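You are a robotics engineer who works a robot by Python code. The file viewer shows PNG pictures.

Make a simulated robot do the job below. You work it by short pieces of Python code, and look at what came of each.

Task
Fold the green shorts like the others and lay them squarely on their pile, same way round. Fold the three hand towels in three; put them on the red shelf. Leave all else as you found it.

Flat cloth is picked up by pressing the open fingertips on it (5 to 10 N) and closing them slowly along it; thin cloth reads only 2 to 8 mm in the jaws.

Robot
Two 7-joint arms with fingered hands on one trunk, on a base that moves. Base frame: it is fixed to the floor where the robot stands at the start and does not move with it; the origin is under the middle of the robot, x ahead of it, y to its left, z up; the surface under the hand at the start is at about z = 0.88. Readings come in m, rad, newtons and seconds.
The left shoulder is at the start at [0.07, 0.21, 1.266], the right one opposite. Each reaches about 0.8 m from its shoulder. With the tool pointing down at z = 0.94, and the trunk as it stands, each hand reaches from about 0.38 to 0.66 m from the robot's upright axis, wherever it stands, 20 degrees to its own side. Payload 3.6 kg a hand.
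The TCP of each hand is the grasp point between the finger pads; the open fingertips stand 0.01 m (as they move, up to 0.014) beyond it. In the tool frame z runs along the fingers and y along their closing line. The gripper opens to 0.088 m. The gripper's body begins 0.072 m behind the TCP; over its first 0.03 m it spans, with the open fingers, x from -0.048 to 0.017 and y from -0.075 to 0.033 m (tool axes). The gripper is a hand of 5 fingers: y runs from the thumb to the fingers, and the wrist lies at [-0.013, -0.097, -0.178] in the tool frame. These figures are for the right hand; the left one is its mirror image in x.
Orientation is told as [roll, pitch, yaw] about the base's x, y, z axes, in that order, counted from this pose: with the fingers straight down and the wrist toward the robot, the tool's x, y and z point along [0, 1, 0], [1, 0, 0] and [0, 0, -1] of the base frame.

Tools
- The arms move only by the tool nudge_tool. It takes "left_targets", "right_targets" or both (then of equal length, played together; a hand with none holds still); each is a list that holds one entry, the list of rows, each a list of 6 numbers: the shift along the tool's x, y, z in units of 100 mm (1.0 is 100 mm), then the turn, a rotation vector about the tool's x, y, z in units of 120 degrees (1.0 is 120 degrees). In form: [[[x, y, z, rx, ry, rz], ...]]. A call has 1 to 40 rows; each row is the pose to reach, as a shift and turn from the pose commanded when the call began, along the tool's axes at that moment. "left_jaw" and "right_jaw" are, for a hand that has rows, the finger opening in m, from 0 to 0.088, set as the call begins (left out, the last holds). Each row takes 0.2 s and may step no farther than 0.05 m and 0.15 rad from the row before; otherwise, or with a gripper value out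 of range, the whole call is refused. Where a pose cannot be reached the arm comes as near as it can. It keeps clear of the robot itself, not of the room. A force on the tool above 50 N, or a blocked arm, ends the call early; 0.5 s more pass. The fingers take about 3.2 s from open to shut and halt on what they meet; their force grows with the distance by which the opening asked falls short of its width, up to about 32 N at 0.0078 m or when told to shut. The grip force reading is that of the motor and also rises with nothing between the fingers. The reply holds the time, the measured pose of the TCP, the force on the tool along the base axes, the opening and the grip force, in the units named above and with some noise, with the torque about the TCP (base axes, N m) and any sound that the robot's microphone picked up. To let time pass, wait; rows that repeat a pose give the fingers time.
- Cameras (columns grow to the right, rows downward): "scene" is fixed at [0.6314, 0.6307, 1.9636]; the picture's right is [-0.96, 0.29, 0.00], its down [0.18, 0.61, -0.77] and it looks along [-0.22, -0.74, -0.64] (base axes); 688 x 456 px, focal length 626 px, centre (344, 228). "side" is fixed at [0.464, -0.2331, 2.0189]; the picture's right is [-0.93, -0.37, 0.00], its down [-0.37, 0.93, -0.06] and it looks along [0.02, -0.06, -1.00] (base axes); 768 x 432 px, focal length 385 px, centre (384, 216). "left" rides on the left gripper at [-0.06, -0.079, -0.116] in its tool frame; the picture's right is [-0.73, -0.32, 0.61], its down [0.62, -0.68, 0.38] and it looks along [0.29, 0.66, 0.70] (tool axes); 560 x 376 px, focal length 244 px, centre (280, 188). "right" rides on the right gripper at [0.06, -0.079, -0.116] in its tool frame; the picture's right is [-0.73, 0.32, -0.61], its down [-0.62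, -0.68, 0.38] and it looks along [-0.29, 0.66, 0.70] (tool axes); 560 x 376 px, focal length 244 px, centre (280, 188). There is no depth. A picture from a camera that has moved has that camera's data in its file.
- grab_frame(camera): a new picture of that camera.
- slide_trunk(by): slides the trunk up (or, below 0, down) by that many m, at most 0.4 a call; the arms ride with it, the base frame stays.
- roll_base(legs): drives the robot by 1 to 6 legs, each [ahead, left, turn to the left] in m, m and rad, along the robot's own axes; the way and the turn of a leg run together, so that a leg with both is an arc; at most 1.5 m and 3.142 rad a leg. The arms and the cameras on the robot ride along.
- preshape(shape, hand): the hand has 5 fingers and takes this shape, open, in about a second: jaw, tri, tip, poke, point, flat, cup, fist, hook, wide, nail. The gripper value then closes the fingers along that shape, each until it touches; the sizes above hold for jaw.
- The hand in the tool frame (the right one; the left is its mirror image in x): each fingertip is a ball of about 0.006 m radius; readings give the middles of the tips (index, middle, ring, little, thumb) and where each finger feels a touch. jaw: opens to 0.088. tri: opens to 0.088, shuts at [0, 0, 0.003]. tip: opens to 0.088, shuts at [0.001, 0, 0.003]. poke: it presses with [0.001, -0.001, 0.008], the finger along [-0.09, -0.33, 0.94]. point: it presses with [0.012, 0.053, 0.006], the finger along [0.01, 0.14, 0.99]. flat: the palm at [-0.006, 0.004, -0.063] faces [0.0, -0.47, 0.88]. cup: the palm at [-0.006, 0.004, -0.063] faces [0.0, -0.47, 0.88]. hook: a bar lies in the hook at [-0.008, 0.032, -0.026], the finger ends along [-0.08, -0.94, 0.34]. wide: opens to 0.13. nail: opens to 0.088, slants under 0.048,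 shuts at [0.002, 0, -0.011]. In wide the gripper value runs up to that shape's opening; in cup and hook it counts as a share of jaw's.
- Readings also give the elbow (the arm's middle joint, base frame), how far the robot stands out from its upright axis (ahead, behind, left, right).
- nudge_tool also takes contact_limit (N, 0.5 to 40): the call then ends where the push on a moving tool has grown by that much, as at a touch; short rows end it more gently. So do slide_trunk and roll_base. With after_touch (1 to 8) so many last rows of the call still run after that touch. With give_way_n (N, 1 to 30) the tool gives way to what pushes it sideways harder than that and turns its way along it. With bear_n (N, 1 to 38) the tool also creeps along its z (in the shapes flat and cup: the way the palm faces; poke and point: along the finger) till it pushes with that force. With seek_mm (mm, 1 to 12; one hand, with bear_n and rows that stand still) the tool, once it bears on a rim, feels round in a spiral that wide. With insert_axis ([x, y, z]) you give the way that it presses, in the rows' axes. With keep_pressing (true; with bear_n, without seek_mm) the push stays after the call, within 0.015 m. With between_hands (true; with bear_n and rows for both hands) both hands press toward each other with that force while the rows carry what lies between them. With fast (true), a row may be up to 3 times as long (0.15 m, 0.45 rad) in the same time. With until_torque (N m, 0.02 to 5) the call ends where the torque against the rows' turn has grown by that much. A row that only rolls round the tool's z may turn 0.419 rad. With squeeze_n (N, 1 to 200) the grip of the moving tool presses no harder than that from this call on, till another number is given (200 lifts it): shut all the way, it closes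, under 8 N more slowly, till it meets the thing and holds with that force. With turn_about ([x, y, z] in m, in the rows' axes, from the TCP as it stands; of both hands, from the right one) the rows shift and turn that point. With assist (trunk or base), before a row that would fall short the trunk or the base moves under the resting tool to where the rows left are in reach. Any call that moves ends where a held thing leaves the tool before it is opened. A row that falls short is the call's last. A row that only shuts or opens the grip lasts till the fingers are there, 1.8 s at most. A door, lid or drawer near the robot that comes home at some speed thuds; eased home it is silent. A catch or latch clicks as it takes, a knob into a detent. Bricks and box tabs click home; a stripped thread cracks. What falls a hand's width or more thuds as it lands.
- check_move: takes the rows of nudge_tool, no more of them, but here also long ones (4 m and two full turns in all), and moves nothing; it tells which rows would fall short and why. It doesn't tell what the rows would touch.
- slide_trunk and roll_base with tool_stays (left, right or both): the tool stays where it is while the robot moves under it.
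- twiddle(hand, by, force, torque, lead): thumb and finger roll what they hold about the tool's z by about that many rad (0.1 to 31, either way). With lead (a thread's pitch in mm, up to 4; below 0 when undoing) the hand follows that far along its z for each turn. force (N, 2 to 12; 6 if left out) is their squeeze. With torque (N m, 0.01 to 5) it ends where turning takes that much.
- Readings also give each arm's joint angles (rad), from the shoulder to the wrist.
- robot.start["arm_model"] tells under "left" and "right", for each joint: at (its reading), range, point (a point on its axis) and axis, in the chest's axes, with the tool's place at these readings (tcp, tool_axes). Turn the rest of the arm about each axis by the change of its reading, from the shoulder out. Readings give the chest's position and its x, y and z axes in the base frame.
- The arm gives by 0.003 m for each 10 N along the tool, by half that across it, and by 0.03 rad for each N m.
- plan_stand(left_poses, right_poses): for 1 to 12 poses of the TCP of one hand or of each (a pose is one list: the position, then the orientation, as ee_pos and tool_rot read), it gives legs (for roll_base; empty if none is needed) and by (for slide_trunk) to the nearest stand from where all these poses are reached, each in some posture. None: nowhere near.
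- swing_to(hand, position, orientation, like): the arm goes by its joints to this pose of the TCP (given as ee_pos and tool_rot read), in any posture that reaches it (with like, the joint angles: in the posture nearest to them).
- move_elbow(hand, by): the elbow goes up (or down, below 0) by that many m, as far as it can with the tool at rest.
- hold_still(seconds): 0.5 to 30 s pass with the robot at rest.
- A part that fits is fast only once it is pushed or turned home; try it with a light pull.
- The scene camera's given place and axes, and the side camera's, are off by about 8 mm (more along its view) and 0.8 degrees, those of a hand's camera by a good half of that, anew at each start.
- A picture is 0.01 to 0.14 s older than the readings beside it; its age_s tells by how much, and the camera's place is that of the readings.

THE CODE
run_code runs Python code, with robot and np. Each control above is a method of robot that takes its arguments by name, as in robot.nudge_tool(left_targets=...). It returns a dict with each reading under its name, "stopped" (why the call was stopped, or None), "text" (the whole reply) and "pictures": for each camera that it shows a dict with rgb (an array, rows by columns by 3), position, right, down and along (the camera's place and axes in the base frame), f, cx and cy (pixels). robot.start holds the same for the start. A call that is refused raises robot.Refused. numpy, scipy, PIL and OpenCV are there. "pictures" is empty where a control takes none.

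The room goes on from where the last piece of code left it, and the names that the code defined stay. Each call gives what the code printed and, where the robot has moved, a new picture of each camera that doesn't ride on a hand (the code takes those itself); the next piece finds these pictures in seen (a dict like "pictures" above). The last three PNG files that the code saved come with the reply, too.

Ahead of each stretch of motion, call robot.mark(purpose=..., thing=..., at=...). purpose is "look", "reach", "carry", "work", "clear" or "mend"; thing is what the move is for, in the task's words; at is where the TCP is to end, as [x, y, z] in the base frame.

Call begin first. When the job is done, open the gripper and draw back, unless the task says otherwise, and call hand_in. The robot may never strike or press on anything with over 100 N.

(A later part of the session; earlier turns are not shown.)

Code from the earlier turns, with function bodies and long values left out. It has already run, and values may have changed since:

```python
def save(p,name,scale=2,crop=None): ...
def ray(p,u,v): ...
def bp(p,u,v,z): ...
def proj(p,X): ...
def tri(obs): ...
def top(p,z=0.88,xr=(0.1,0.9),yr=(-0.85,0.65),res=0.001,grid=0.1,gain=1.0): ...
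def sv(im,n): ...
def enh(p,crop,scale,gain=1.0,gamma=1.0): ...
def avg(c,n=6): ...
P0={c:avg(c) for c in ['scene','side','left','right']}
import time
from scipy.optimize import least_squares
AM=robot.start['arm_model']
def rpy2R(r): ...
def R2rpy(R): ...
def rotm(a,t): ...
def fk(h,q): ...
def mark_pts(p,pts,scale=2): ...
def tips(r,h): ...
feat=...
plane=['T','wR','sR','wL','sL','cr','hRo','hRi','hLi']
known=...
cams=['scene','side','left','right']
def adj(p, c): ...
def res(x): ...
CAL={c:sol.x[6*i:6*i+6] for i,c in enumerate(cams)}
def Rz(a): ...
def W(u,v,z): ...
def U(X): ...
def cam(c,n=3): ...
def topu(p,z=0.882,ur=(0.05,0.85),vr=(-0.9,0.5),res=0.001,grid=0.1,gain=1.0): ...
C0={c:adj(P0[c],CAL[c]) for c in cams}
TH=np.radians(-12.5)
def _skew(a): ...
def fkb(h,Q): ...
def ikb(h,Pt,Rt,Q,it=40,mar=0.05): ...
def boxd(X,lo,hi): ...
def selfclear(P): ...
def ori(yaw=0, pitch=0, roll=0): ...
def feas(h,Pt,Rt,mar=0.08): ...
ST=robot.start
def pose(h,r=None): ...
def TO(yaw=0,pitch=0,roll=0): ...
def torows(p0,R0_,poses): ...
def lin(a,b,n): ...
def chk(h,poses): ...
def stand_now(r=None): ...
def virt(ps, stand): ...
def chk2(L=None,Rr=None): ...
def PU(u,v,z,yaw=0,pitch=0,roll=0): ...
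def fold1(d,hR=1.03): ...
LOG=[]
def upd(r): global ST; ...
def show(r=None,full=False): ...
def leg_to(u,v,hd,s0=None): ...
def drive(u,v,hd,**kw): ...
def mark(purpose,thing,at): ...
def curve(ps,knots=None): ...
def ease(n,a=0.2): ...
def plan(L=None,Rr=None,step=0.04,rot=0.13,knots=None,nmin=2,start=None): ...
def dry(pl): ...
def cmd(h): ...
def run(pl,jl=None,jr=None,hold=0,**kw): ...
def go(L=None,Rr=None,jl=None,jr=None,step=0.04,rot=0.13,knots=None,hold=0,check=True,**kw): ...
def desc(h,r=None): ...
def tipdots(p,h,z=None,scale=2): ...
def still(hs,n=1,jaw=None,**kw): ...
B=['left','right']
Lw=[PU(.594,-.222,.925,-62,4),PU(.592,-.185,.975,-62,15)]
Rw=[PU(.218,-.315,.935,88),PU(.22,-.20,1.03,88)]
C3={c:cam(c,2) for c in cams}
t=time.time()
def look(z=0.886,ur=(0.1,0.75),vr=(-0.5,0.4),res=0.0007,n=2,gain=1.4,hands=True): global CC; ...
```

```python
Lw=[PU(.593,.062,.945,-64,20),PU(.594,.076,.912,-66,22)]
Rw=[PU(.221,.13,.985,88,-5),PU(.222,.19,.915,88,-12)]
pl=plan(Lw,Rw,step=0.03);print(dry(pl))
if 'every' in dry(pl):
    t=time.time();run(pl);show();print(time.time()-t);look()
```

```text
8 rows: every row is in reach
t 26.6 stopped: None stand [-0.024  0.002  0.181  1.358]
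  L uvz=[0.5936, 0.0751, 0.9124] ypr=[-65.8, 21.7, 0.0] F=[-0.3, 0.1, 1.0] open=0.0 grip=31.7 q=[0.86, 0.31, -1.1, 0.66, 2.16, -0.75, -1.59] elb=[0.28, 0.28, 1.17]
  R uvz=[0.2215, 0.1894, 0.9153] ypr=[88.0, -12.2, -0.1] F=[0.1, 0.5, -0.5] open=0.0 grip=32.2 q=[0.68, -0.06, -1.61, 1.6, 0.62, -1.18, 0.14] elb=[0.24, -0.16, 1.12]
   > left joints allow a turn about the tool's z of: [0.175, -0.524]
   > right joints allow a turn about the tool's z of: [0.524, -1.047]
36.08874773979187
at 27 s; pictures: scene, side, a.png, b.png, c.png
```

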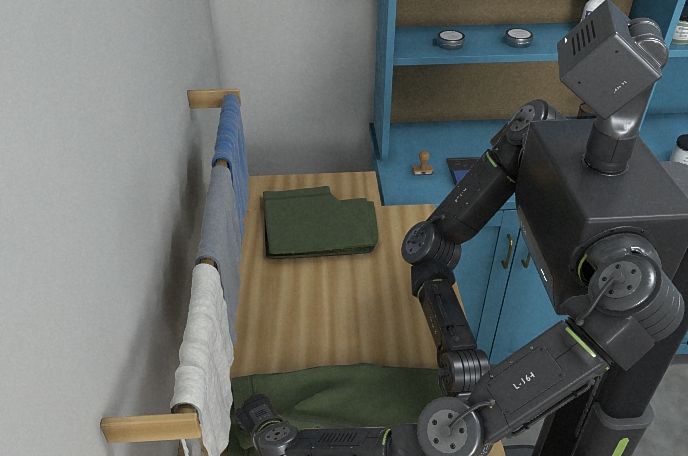

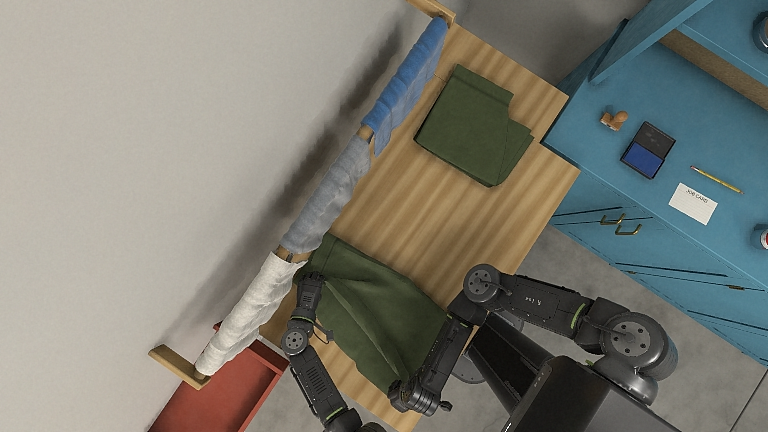

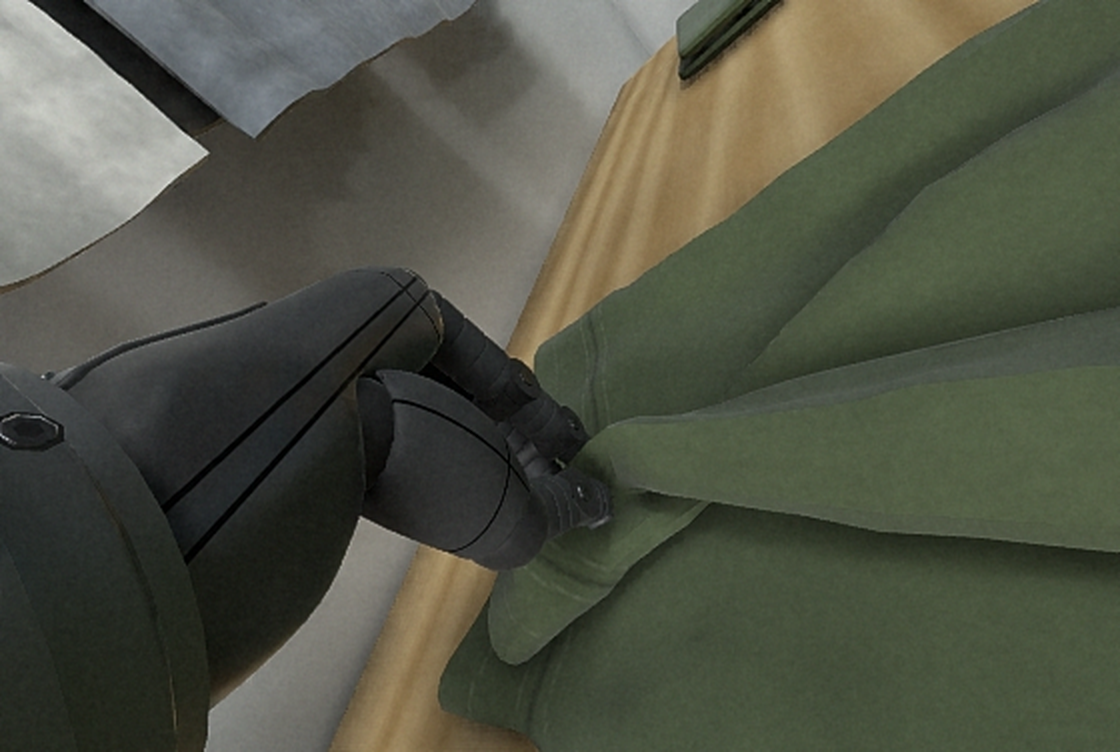

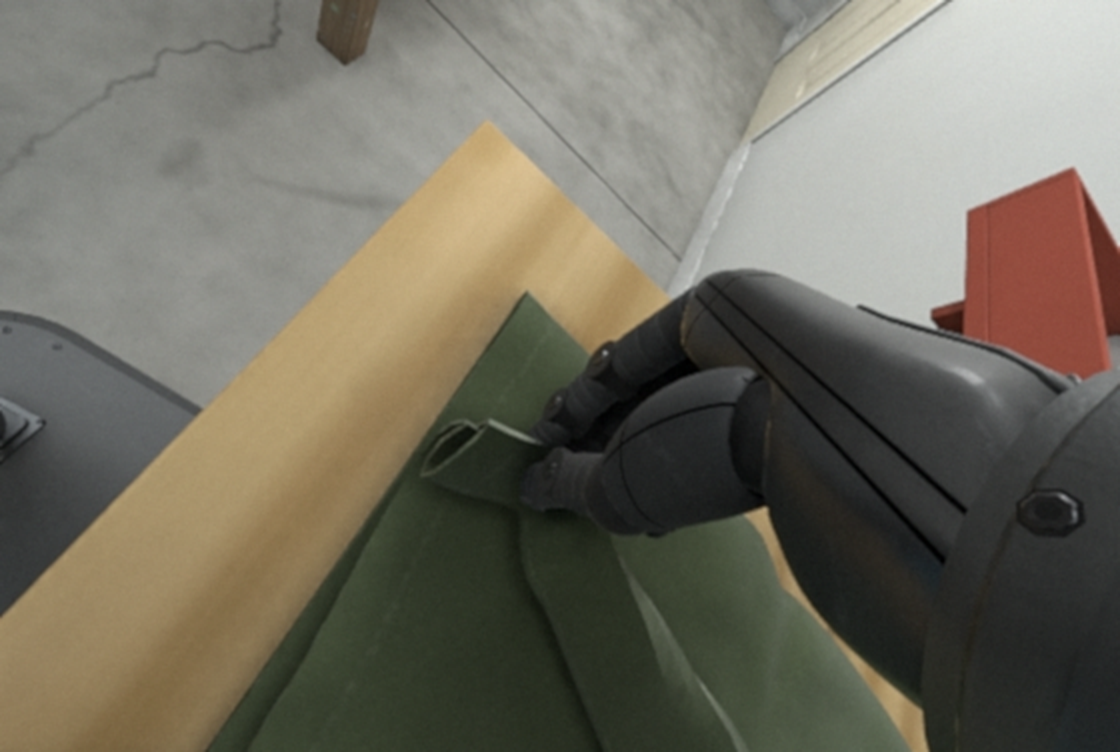

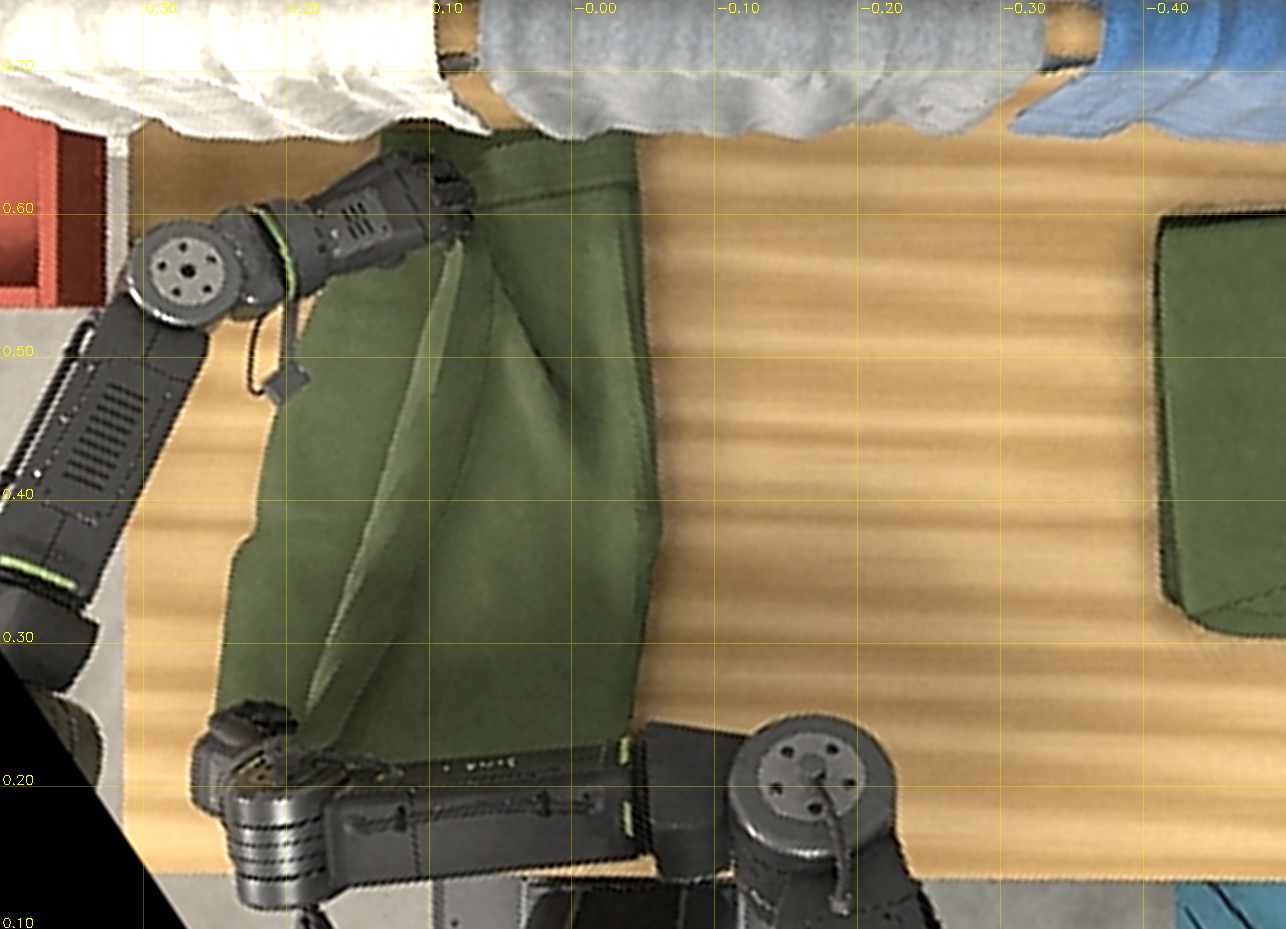

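```python
mark('clear','green shorts',(.222,.22,.96))
t=time.time();still(B,1,jaw=0.035);show();print(time.time()-t);look()
```

```text
t 28.2 stopped: None stand [-0.024  0.002  0.181  1.358]
  L uvz=[0.5943, 0.0752, 0.9119] ypr=[-65.8, 21.7, 0.1] F=[0.0, -0.1, 0.8] open=0.036 grip=0.0 q=[0.86, 0.3, -1.1, 0.66, 2.16, -0.75, -1.59] elb=[0.28, 0.28, 1.17]
  R uvz=[0.2214, 0.1897, 0.9154] ypr=[88.0, -12.1, -0.2] F=[-0.4, 0.8, -0.2] open=0.0357 grip=0.1 q=[0.68, -0.06, -1.61, 1.6, 0.62, -1.18, 0.14] elb=[0.24, -0.16, 1.12]
   > left_mean force: [-0.14, 0.09, 0.81]
   > right_mean force: [-0.09, 0.7, -0.26]
   > left joints allow a turn about the tool's z of: [0.175, -0.524]
   > right joints allow a turn about the tool's z of: [0.524, -1.047]
24.254160165786743
at 28 s; pictures: scene, side, a.png, b.png, c.png
```

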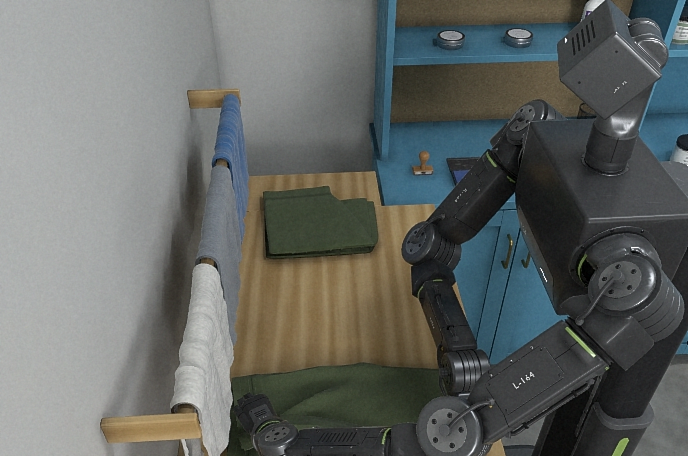

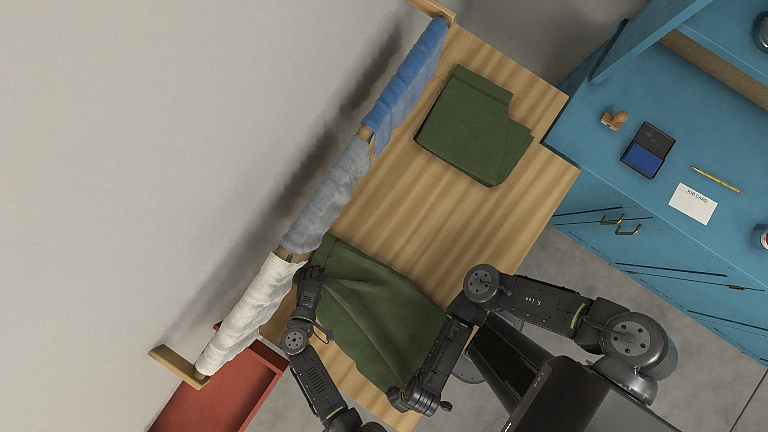

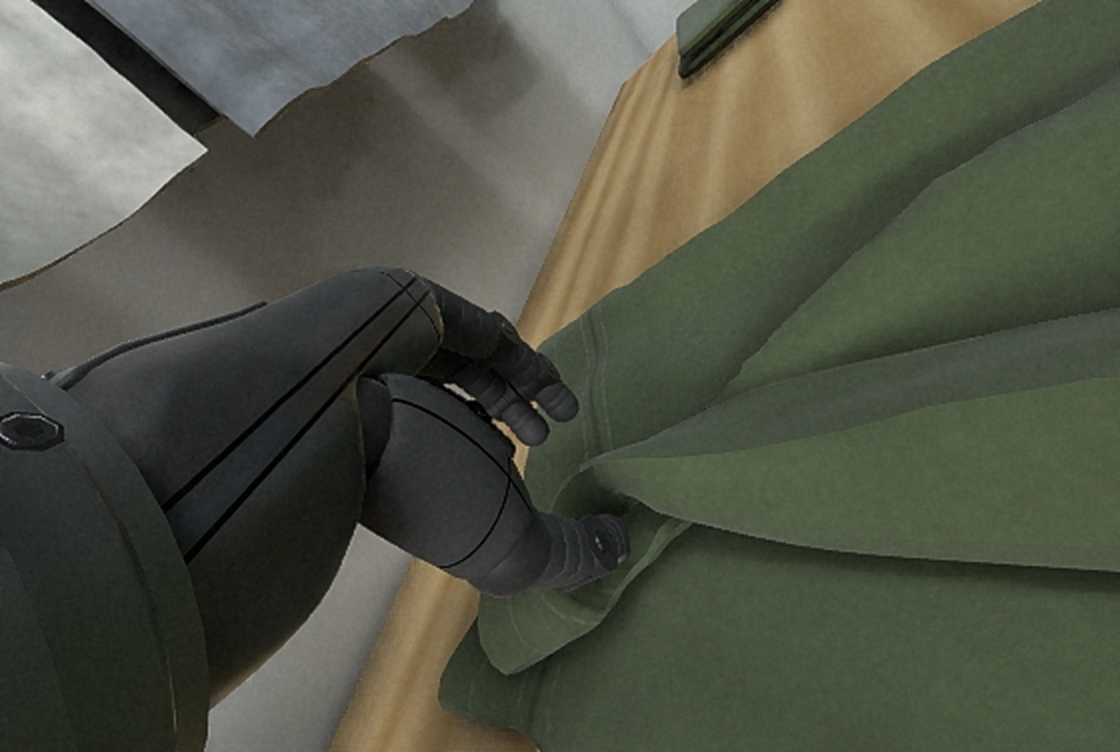

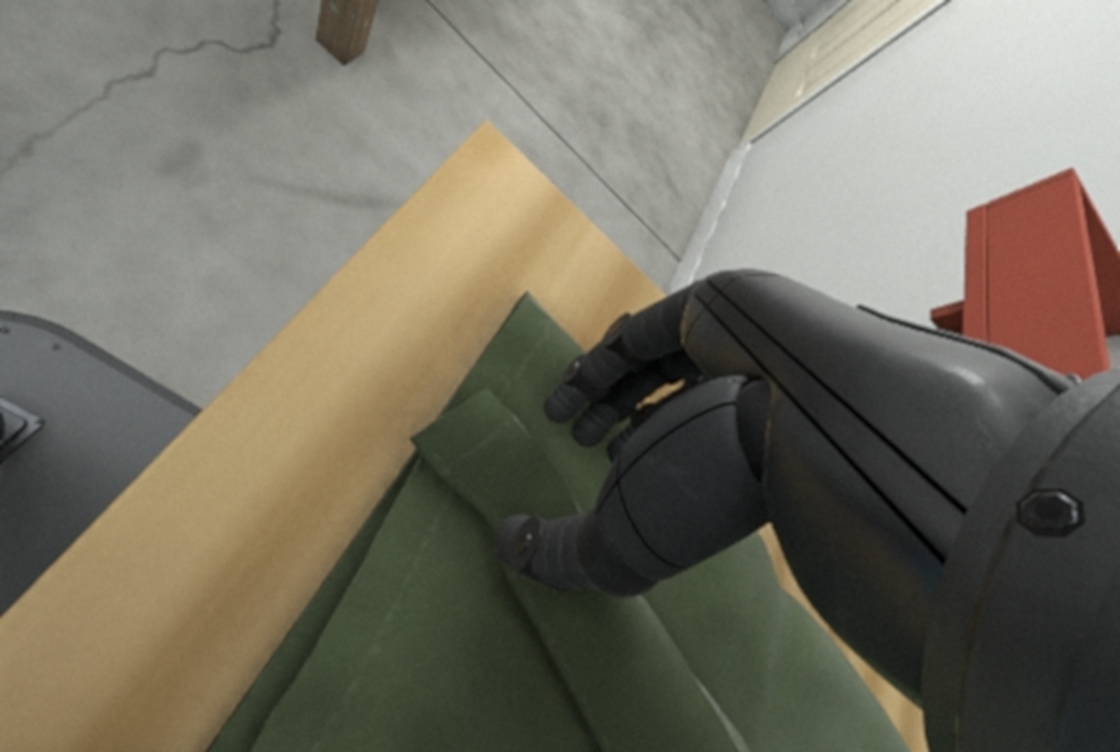

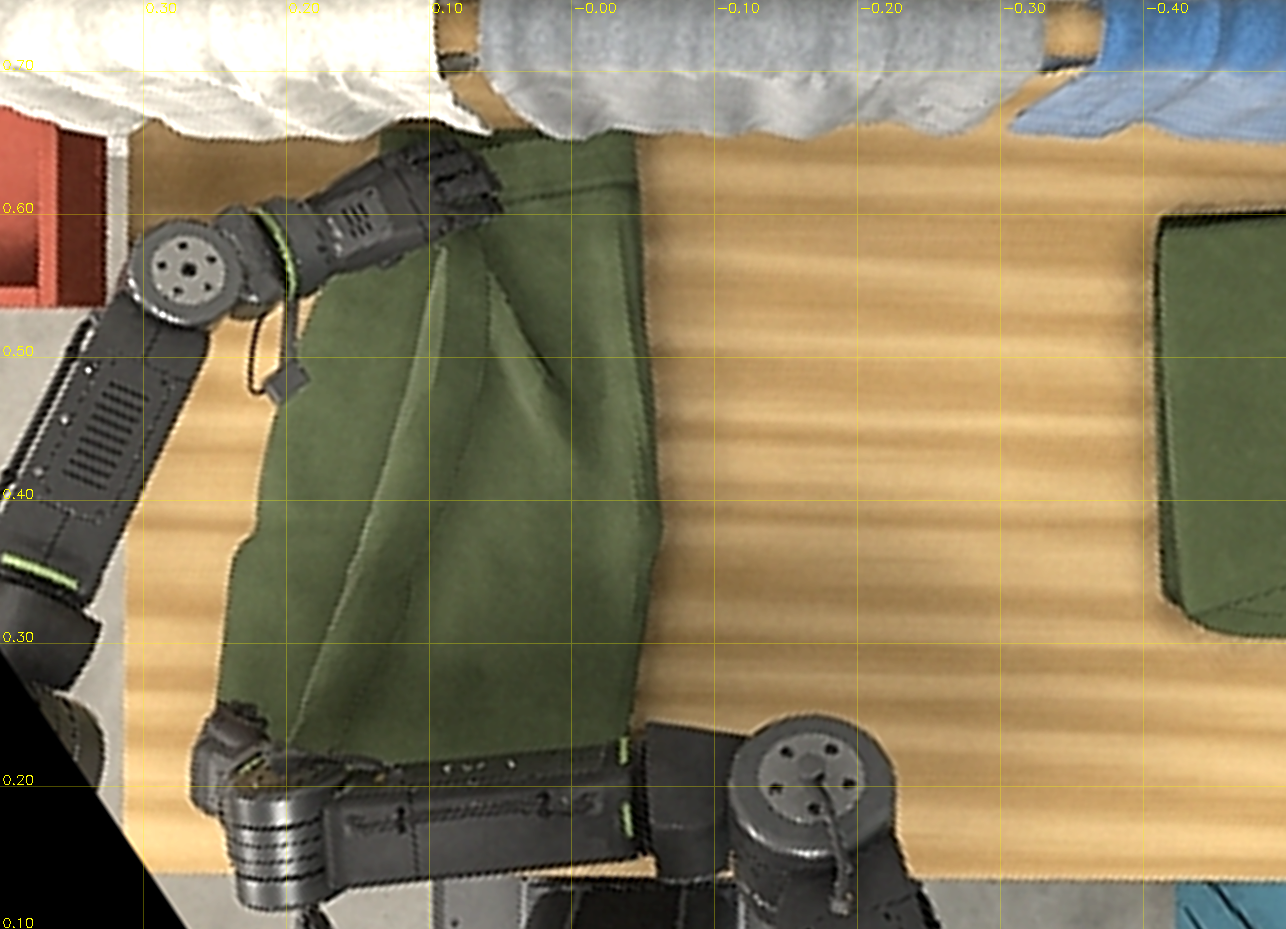

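```python
Lw=[PU(.594,.10,.914,-60,8),PU(.59,.15,.92,-55,0),PU(.56,.18,.98,-45,0)]
Rw=[PU(.222,.21,.908,88,-10),PU(.228,.255,.915,88,-5),PU(.27,.25,.98,80,0)]
pl=plan(Lw,Rw,step=0.02);print(dry(pl))
Rw=[PU(.222,.21,.908,88,-10),PU(.228,.235,.912,88,-5),PU(.27,.24,.97,80,0)]
pl=plan(Lw,Rw,step=0.02);print(dry(pl))
print(tips(ST,'right')@Rz(TH))
print(U(bp(CC['right'],415/2,440/2,0.9)),U(bp(CC['right'],487/2,390/2,0.9)),U(bp(CC['right'],527/2,292/2,0.885)))
for uv in [(0,312),(40,315),(200,412)]: print('base',[U(bp(CC['right'],uv[0]/2,uv[1]/2,z)).round(2) for z in (0.2,0.3)])
print('bench leg',U(bp(CC['right'],347/2,64/2,0)))
```

```text
15 rows: every row is in reach
15 rows: every row is in reach
[[0.21685379 0.21158029 0.90735636]
 [0.23087733 0.21218231 0.9086125 ]
 [0.2456922  0.21258979 0.9105213 ]
 [0.25876996 0.21583659 0.92062282]
 [0.22066096 0.16568422 0.91870872]]
[0.18428018 0.17624077 0.9       ] [0.19486442 0.20343346 0.9       ] [0.19094844 0.25547606 0.885     ]
base [array([-0.21,  0.2 ,  0.2 ]), array([-0.17,  0.19,  0.3 ])]
base [array([-0.18,  0.22,  0.2 ]), array([-0.14,  0.21,  0.3 ])]
base [array([0.03, 0.22, 0.2 ]), array([0.05, 0.21, 0.3 ])]
bench leg [-0.29062546  1.05452594  0.        ]
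at 28 s; pictures: scene, side
```

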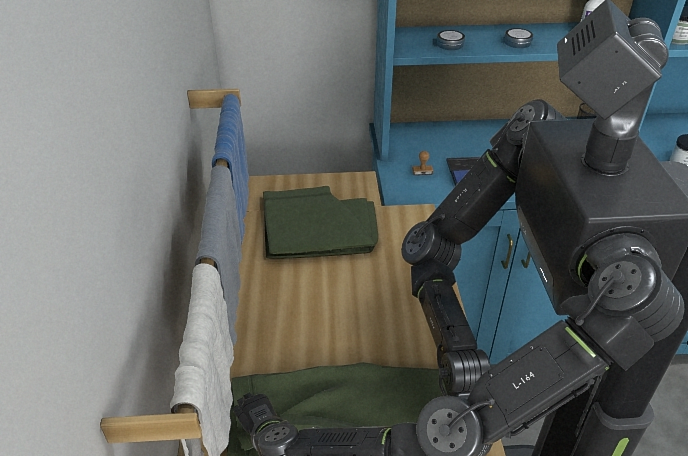

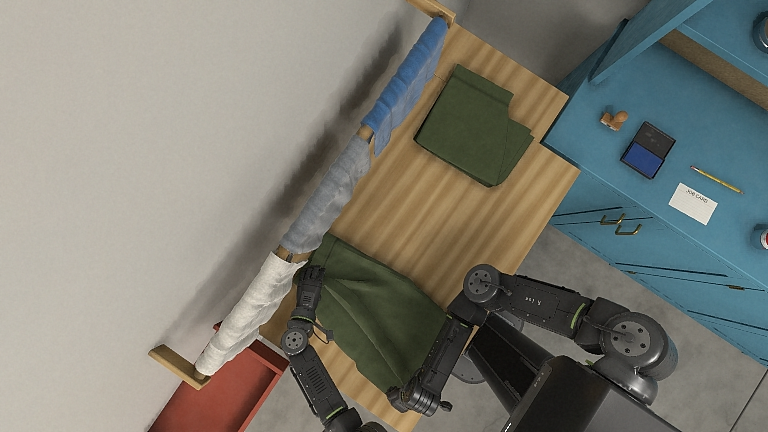

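```python
mark('work','green shorts',(.226,.258,.91))
Lw=[PU(.594,.10,.912,-60,8),PU(.592,.155,.914,-55,0)]
Rw=[PU(.222,.20,.905,88,-3),PU(.226,.258,.906,88,0)]
t=time.time();go(Lw,Rw,step=0.015,rot=0.08,knots=[0,0.35,1]);show();print(time.time()-t);look()
```

```text
t 30.9 stopped: None stand [-0.024  0.002  0.181  1.357]
  L uvz=[0.5921, 0.155, 0.914] ypr=[-55.1, 0.4, -0.2] F=[0.0, -0.2, -0.1] open=0.036 grip=0.2 q=[1.06, 0.49, -1.51, 0.89, 1.85, -0.63, -0.87] elb=[0.29, 0.33, 1.22]
  R uvz=[0.2266, 0.2571, 0.9065] ypr=[88.1, -0.0, 0.4] F=[-0.2, -0.5, 0.0] open=0.0357 grip=0.0 q=[0.62, -0.16, -1.59, 1.4, 0.6, -0.9, 0.05] elb=[0.22, -0.13, 1.12]
   > left joints allow a turn about the tool's z of: [0.349, -0.175]
   > right joints allow a turn about the tool's z of: [0.175, -0.524]
34.75531244277954
at 31 s; pictures: scene, side, a.png, b.png, c.png
```

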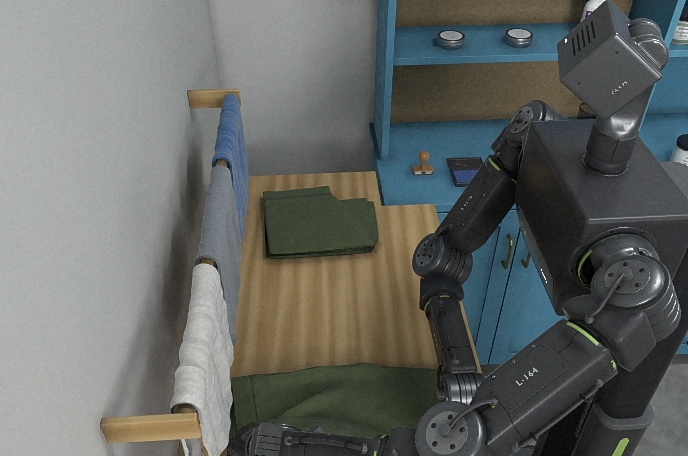

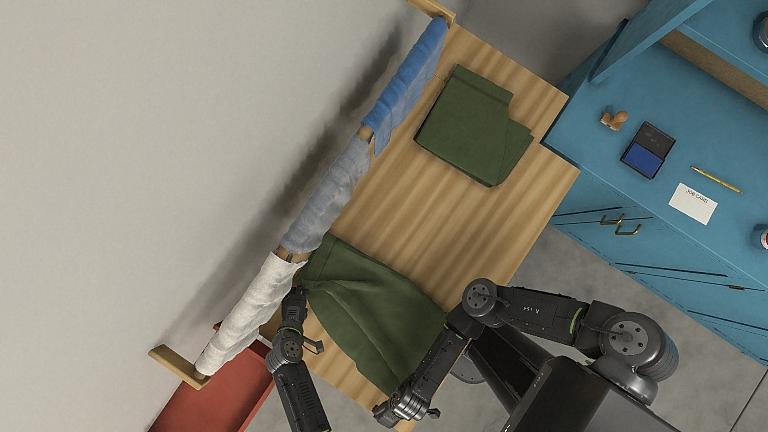

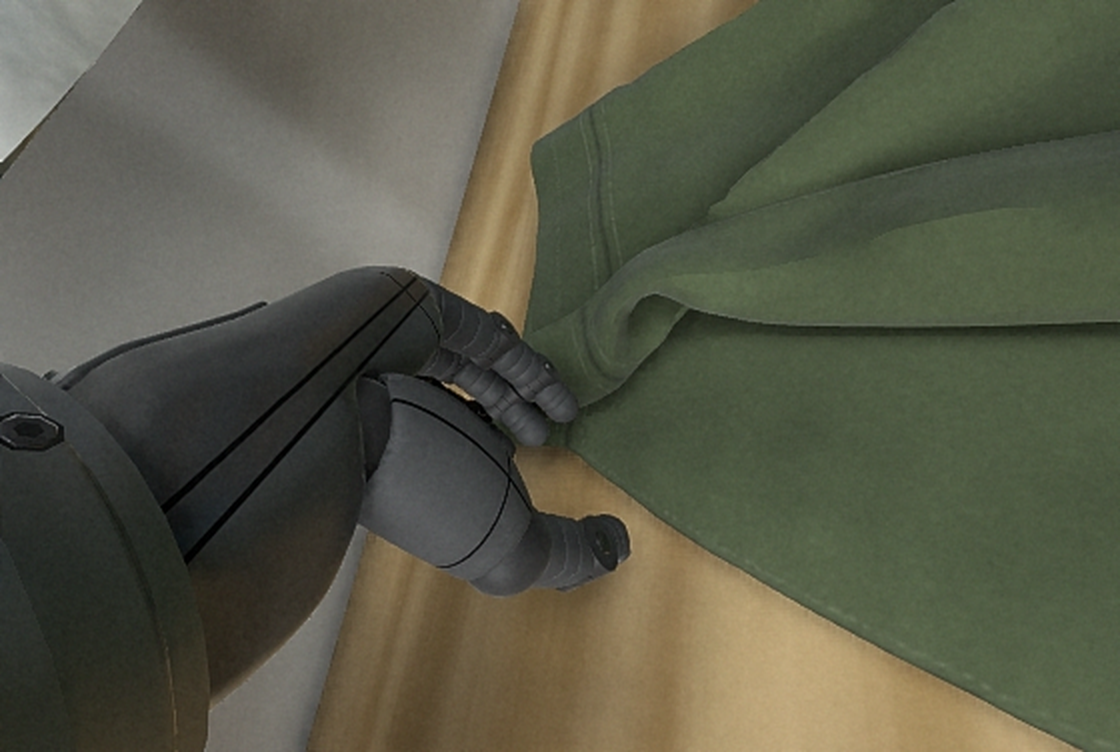

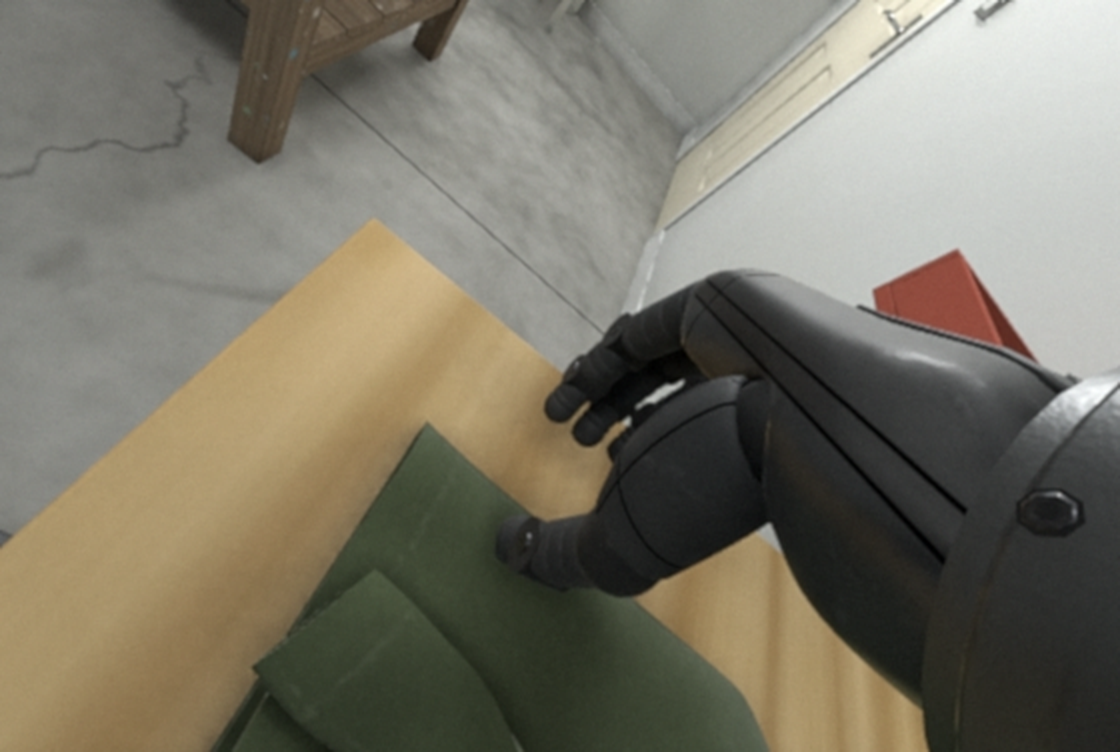

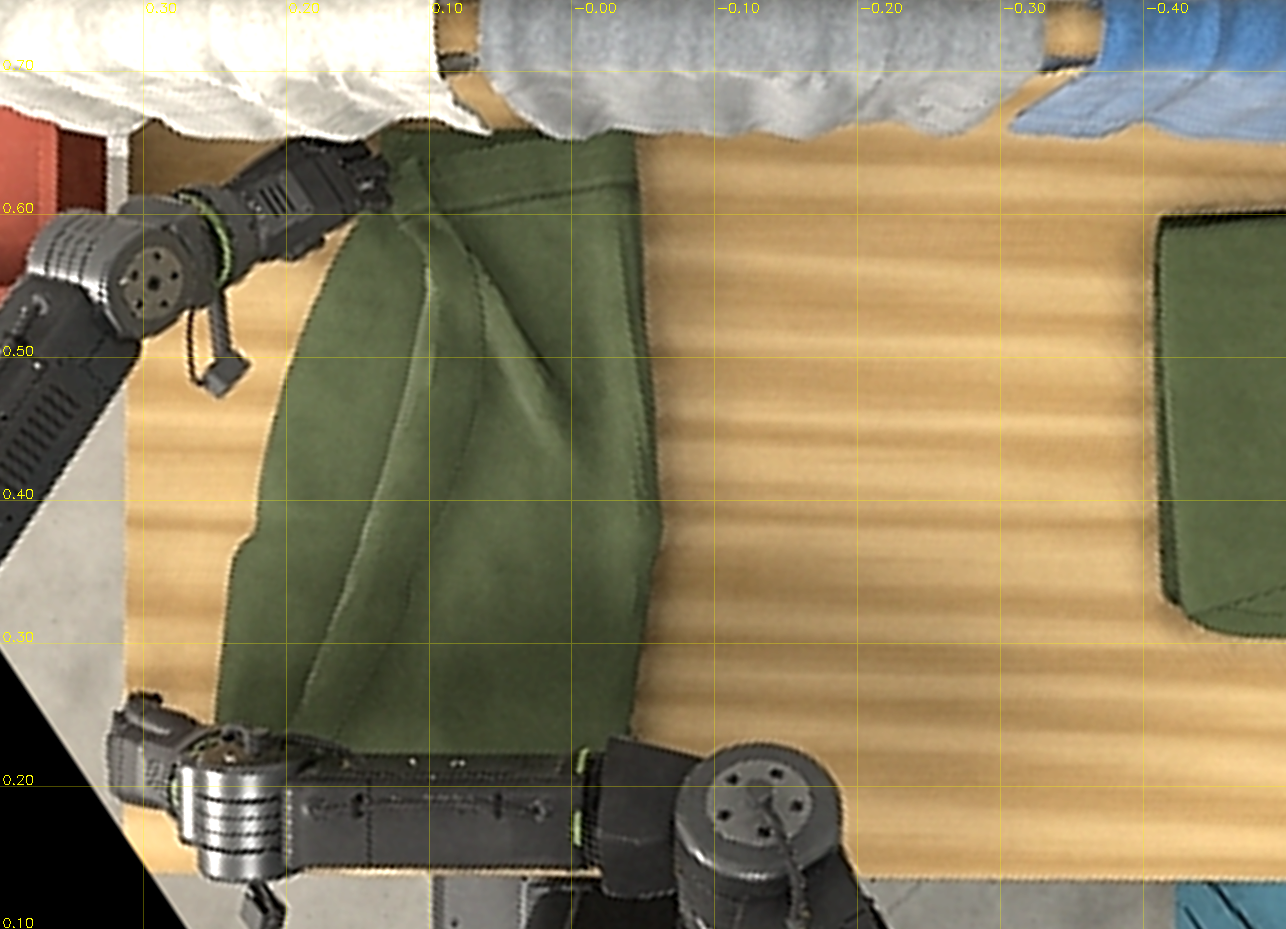

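```python
def handcam_rel(h):
    p=C0[h];pp,R=pose(h,robot.start)
    return R.T@(P0[h]['position']-pp),R.T@np.array([P0[h]['right'],P0[h]['down'],P0[h]['along']]).T
HC={h:handcam_rel(h) for h in AM}
def camat(h,r,cal=True):
    pp,R=pose(h,r);A=R@HC[h][1]
    p=dict(position=pp+R@HC[h][0],right=A[:,0],down=A[:,1],along=A[:,2],f=244.4,cx=280.,cy=188.)
    return adj(p,CAL[h]) if cal else p
for i,r in enumerate(LOG): print(i,r['clock'],U(r['right_ee_pos']).round(3))
def t2(h,obs):
    X,e=tri([(camat(h,LOG[i]),u/2,v/2) for i,u,v in obs]);return U(X).round(4),np.round(e,4)
print('margin corner',t2('right',[(10,414,440),(11,253,668)]))
print('crease',t2('right',[(10,487,390),(11,375,570)]))
print('lower hem corner',t2('right',[(8,507,262),(10,527,292),(11,427,423)]))
print('table corner',t2('right',[(7,562,93),(8,478,183),(10,487,121),(11,375,218)]))
print('left waist corner',t2('left',[(10,441,700),(10,441,700+1e-3)]) if 0 else '')
print('centre waist',t2('left',[(9,537,350),(11,533,146)]))
print('pile corner',t2('left',[(2,610,146),(3,580,106),(7,703,225)]))
```

```text
0 2.7 [ 0.36  -0.652  1.36 ]
1 4.6 [ 0.36  -0.653  1.458]
2 10.5 [ 0.217 -0.326  0.92 ]
3 11.9 [ 0.218 -0.33   0.895]
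4 13.9 [ 0.218 -0.33   0.895]
5 15.6 [ 0.218 -0.33   0.892]
6 18.9 [ 0.218 -0.329  0.893]
7 22.0 [ 0.22  -0.2    1.027]
8 24.3 [0.22  0.034 1.026]
9 26.6 [0.221 0.189 0.915]
10 28.2 [0.221 0.19  0.915]
11 30.9 [0.227 0.257 0.906]
margin corner (array([0.1888, 0.1844, 0.872 ]), array([0.0003, 0.0003]))
crease (array([0.201 , 0.2146, 0.8774]), array([0.0004, 0.0004]))
lower hem corner (array([0.1921, 0.2595, 0.8813]), array([0.001 , 0.0003, 0.0007]))
table corner (array([0.1364, 0.3175, 0.8782]), array([0.0019, 0.0019, 0.0012, 0.0017]))
left waist corner 
centre waist (array([ 0.6616, -0.0321,  0.9018]), array([0.0008, 0.0008]))
pile corner (array([ 0.5994, -0.4095,  0.8914]), array([0.0005, 0.0004, 0.0008]))
at 31 s; pictures: none, as the robot has not moved
```

```python
views={c:(c,P0[c]) for c in cams}
for i in [2,3,7,8,9,10,11]:
    for h in AM: views[h[0]+str(i)]=(h,camat(h,LOG[i],False))
F={n:dict(feat[n]) for n in feat}
H=lambda u,v:(u/2,v/2)
F['hRo'].update(r2=H(354,548),r3=H(381,523));F['hRi'].update(r2=H(597,152),r3=H(622,121));F['hLi'].update(r2=H(618,118),r3=H(642,88))
F['sR'].update(l2=H(557,452))
F['tcL']=dict(r7=H(562,93),r8=H(478,183),r10=H(487,121),r11=H(375,218),side=(404.5,433.5))
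F['tcL'].pop('side')
F['hLo2']=dict(r8=H(507,262),r10=H(527,292),r11=H(427,423),side=tuple(proj(CC['side'],W(0.75-796*.0007,0.4-207*.0007,0.886))))
F['tcR']=dict(right=H(641,641),l7=H(611,114))
F['tcR2']=dict(side=(1422/2.5,242/2.5),scene=(376,171.5))
F['tcR3']=dict(side=(580,170.5),scene=(433.5,204))
names2=list(F);zs={n:0.8825 for n in plane};zs.update(tcL=0.880,hLo2=0.8825,tcR=0.880,tcR2=0.88,tcR3=0.88)
X0=np.array([tri([(views[c][1],*uv) for c,uv in F[n].items()])[0] for n in names2])
def res2(x,verbose=False):
    cs={k:adj(p,x[6*cams.index(c):6*cams.index(c)+6]) for k,(c,p) in views.items()};X=x[24:].reshape(-1,3);r=[]
    for n,Xi in zip(names2,X):
        for c,uv in F[n].items():
            e=proj(cs[c],Xi)-uv;r+=list(e/(2.5 if 'gap' in n else 0.6 if c in('side','scene') else 1.0))
            if verbose and np.abs(e).max()>1.2: print(n,c,e.round(1))
        if n in zs: r.append((Xi[2]-zs[n])/0.0015)
    for c,Xi,uv in known:
        e=proj(cs[c],Xi)-uv;r+=list(e/(1.5 if c in('scene','side') else 2))
        if verbose: print('tip',c,e.round(1))
    for i,c in enumerate(cams):
        s=1 if i<2 else .55
        r+=list(x[6*i:6*i+3]/(s*np.array([.005,.005,.012])))+list(x[6*i+3:6*i+6]/(s*.009))
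    return np.array(r)
sol2=least_squares(res2,np.r_[np.zeros(24),X0.ravel()],loss='soft_l1');res2(sol2.x,True)
CAL={c:sol2.x[6*i:6*i+6] for i,c in enumerate(cams)};print({k:v.round(4) for k,v in CAL.items()})
for n,X in zip(names2,sol2.x[24:].reshape(-1,3)): print(n,U(X).round(3))
CC={c:cam(c,6) for c in cams}
sv(np.hstack([topu(CC[c],0.888,(0.15,0.7),(-0.1,0.3),res=0.0006,grid=0.05,gain=2) for c in ['side','left']]),'c.png')
```

```text
wR right [-0.5  1.5]
wR side [-1.6 -1.5]
sR scene [-2.3  0.3]
hRo r2 [-3.   0.8]
gap1 scene [0.6 4.2]
gap1 side [1.7 0. ]
gap1 left [-0.5 -1.6]
gap2 scene [0.8 2. ]
gap2 right [ 2.4 -0.2]
tcL r8 [ 0.5 -1.2]
tip scene [ 2.1 -0.7]
tip scene [ 1.4 -0.5]
tip scene [ 0.7 -0.9]
tip scene [ -1.9 -12.4]
tip side [-0.2  0.8]
tip side [0.4 0.2]
tip side [ 0.2 -0. ]
tip side [0.4 0.3]
tip left [-0.6  0.5]
tip left [-0.5  0.1]
tip right [-0.4 -0.5]
tip right [-0.7 -0.7]
{'scene': array([ 0.0013, -0.0013, -0.0156, -0.0165, -0.008 , -0.0036]), 'side': array([ 0.0026,  0.0025, -0.0005, -0.003 , -0.0107,  0.0089]), 'left': array([ 0.0005,  0.0007,  0.0007,  0.0003, -0.0026,  0.0038]), 'right': array([-0.0008,  0.0002, -0.0011,  0.0009,  0.0061, -0.0077])}
T [ 0.603 -0.05   0.882]
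wR [ 0.663 -0.249  0.883]
sR [ 0.627 -0.248  0.885]
wL [0.667 0.152 0.883]
sL [0.628 0.151 0.882]
cr [ 0.374 -0.047  0.883]
hRo [ 0.185 -0.365  0.883]
hRi [ 0.186 -0.081  0.883]
hLi [ 0.186 -0.013  0.882]
pileW [ 0.616 -0.668  0.902]
gap1 [0.655 0.012 1.265]
gap2 [ 0.654 -0.274  1.265]
tcL [0.136 0.316 0.88 ]
hLo2 [0.192 0.258 0.882]
tcR [ 0.753 -0.783  0.88 ]
tcR2 [ 0.284 -0.779  0.88 ]
tcR3 [ 0.138 -0.608  0.88 ]
at 31 s; pictures: c.png
```

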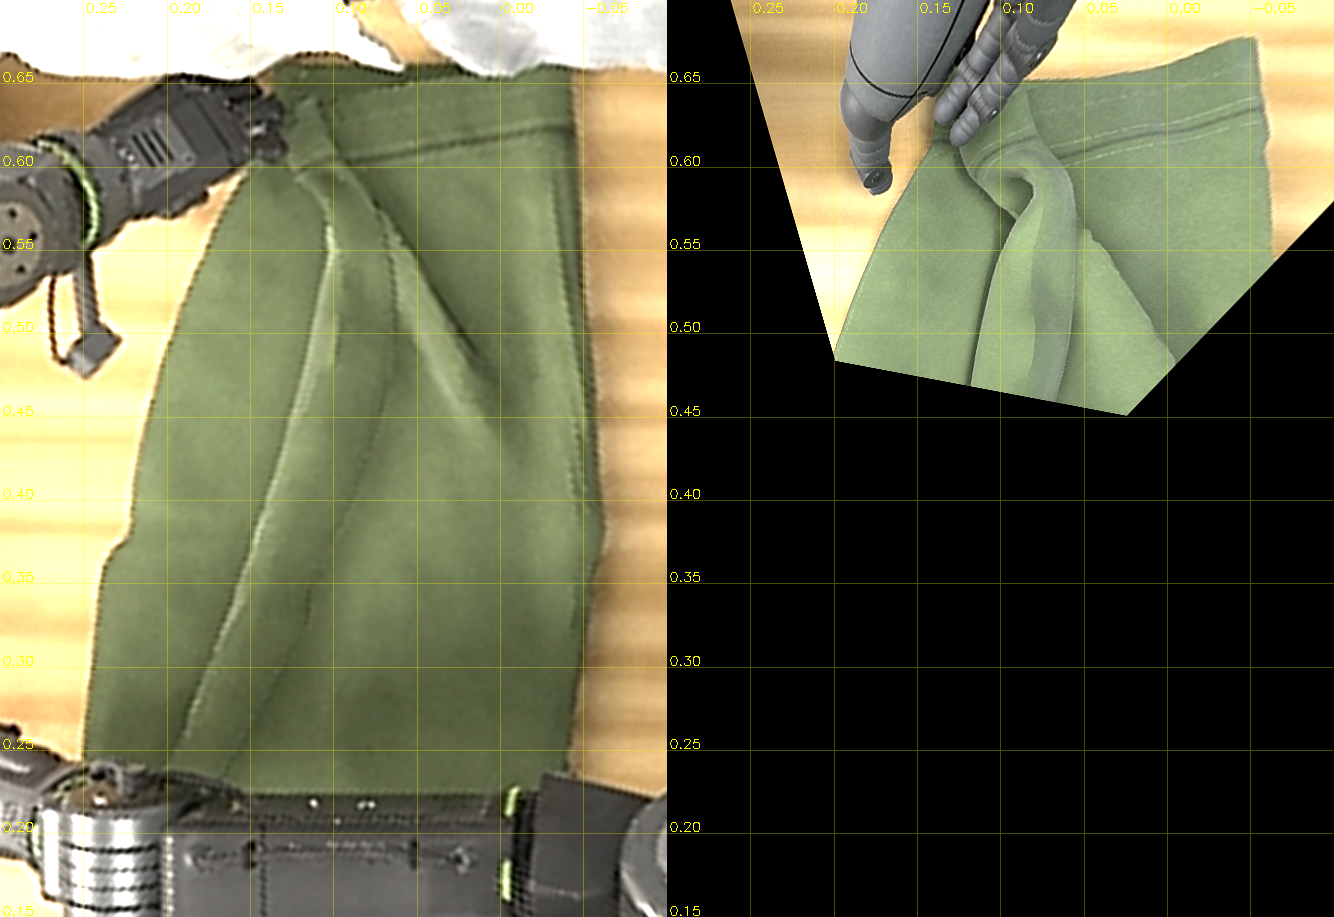

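```python
def tipoff(h,op,which='index'):
    s=-1 if h=='left' else 1
    return {'index':np.array([0.005*s,op/2+0.0062,0.0035]),'middle':np.array([-0.009*s,op/2+0.0062,0.003]),'thumb':np.array([0,-op/2-0.0062,0.003])}[which]
def PT(h,op,which,u,v,z,yaw=0,pitch=0,roll=0):
    R=TO(yaw,pitch,roll);return (W(u,v,z)-R@tipoff(h,op,which),R)
mark('mend','green shorts',(.43,.10,.905))
Lw=[PU(.56,.15,.95,-65,-3),PT('left',.07,'index',.43,.062,.925,-92,-15),PT('left',.07,'index',.42,.060,.903,-95,-15)]
Rw=[PU(.235,.24,.94,85,0),PU(.30,.03,.98,55,0),PU(.36,-.10,.98,30,0)]
pl=plan(Lw,Rw,step=0.035,knots=[0,.3,.8,1]);print(dry(pl))
st=[PT('left',.07,'index',.42,.062,.892,-95,-15),PT('left',.07,'index',.455,.215,.892,-95,-15)]
print(chk2(L=pl['left']+st))
```

```text
23 rows: every row is in reach
every row is in reach
at 31 s; pictures: scene, side
```

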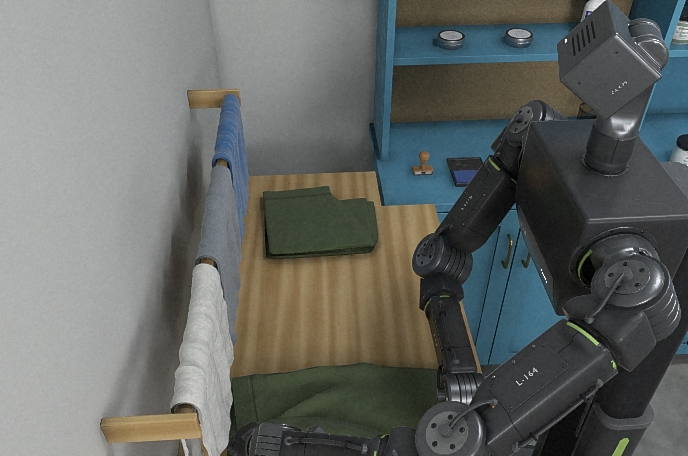

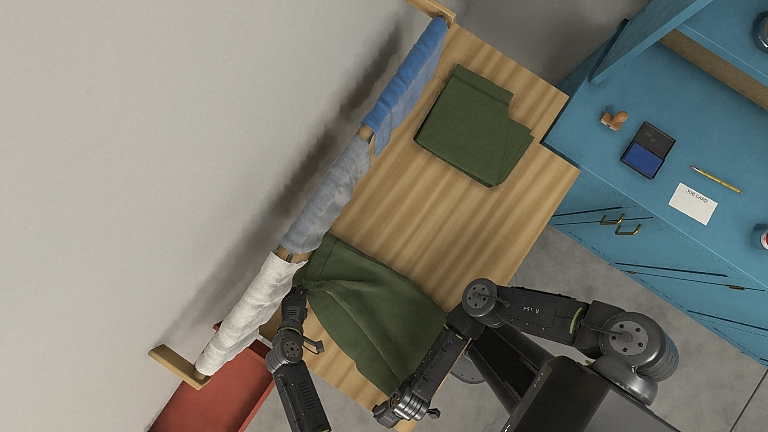

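```python
t=time.time();run(pl,0.07,0.04);show();print(time.time()-t);print(U(tips(ST,'left')).round(3));look(0.888,(0.1,0.72),(-0.2,0.35),0.0006)
```

```text
t 37.0 stopped: None stand [-0.024  0.002  0.181  1.358]
  L uvz=[0.4281, 0.0976, 0.9171] ypr=[-95.0, -15.1, -0.1] F=[-0.4, 0.4, -0.2] open=0.0701 grip=0.1 q=[1.17, 0.59, -1.79, 1.54, 1.5, -0.83, -0.75] elb=[0.29, 0.36, 1.25]
  R uvz=[0.3585, -0.1004, 0.9789] ypr=[30.0, 0.3, 0.3] F=[-0.2, -0.1, -0.1] open=0.0389 grip=0.0 q=[0.44, 0.86, -1.11, 2.25, 0.33, -1.11, 0.77] elb=[0.15, -0.43, 1.17]
   > left joints allow a turn about the tool's z of: [1.396, -1.571]
   > right joints allow a turn about the tool's z of: [0.349, -4.189]
29.907017946243286
[[0.42  0.06  0.904]
 [0.434 0.058 0.903]
 [0.448 0.056 0.906]
 [0.461 0.051 0.92 ]
 [0.432 0.138 0.925]]
at 37 s; pictures: scene, side, a.png, b.png, c.png
```

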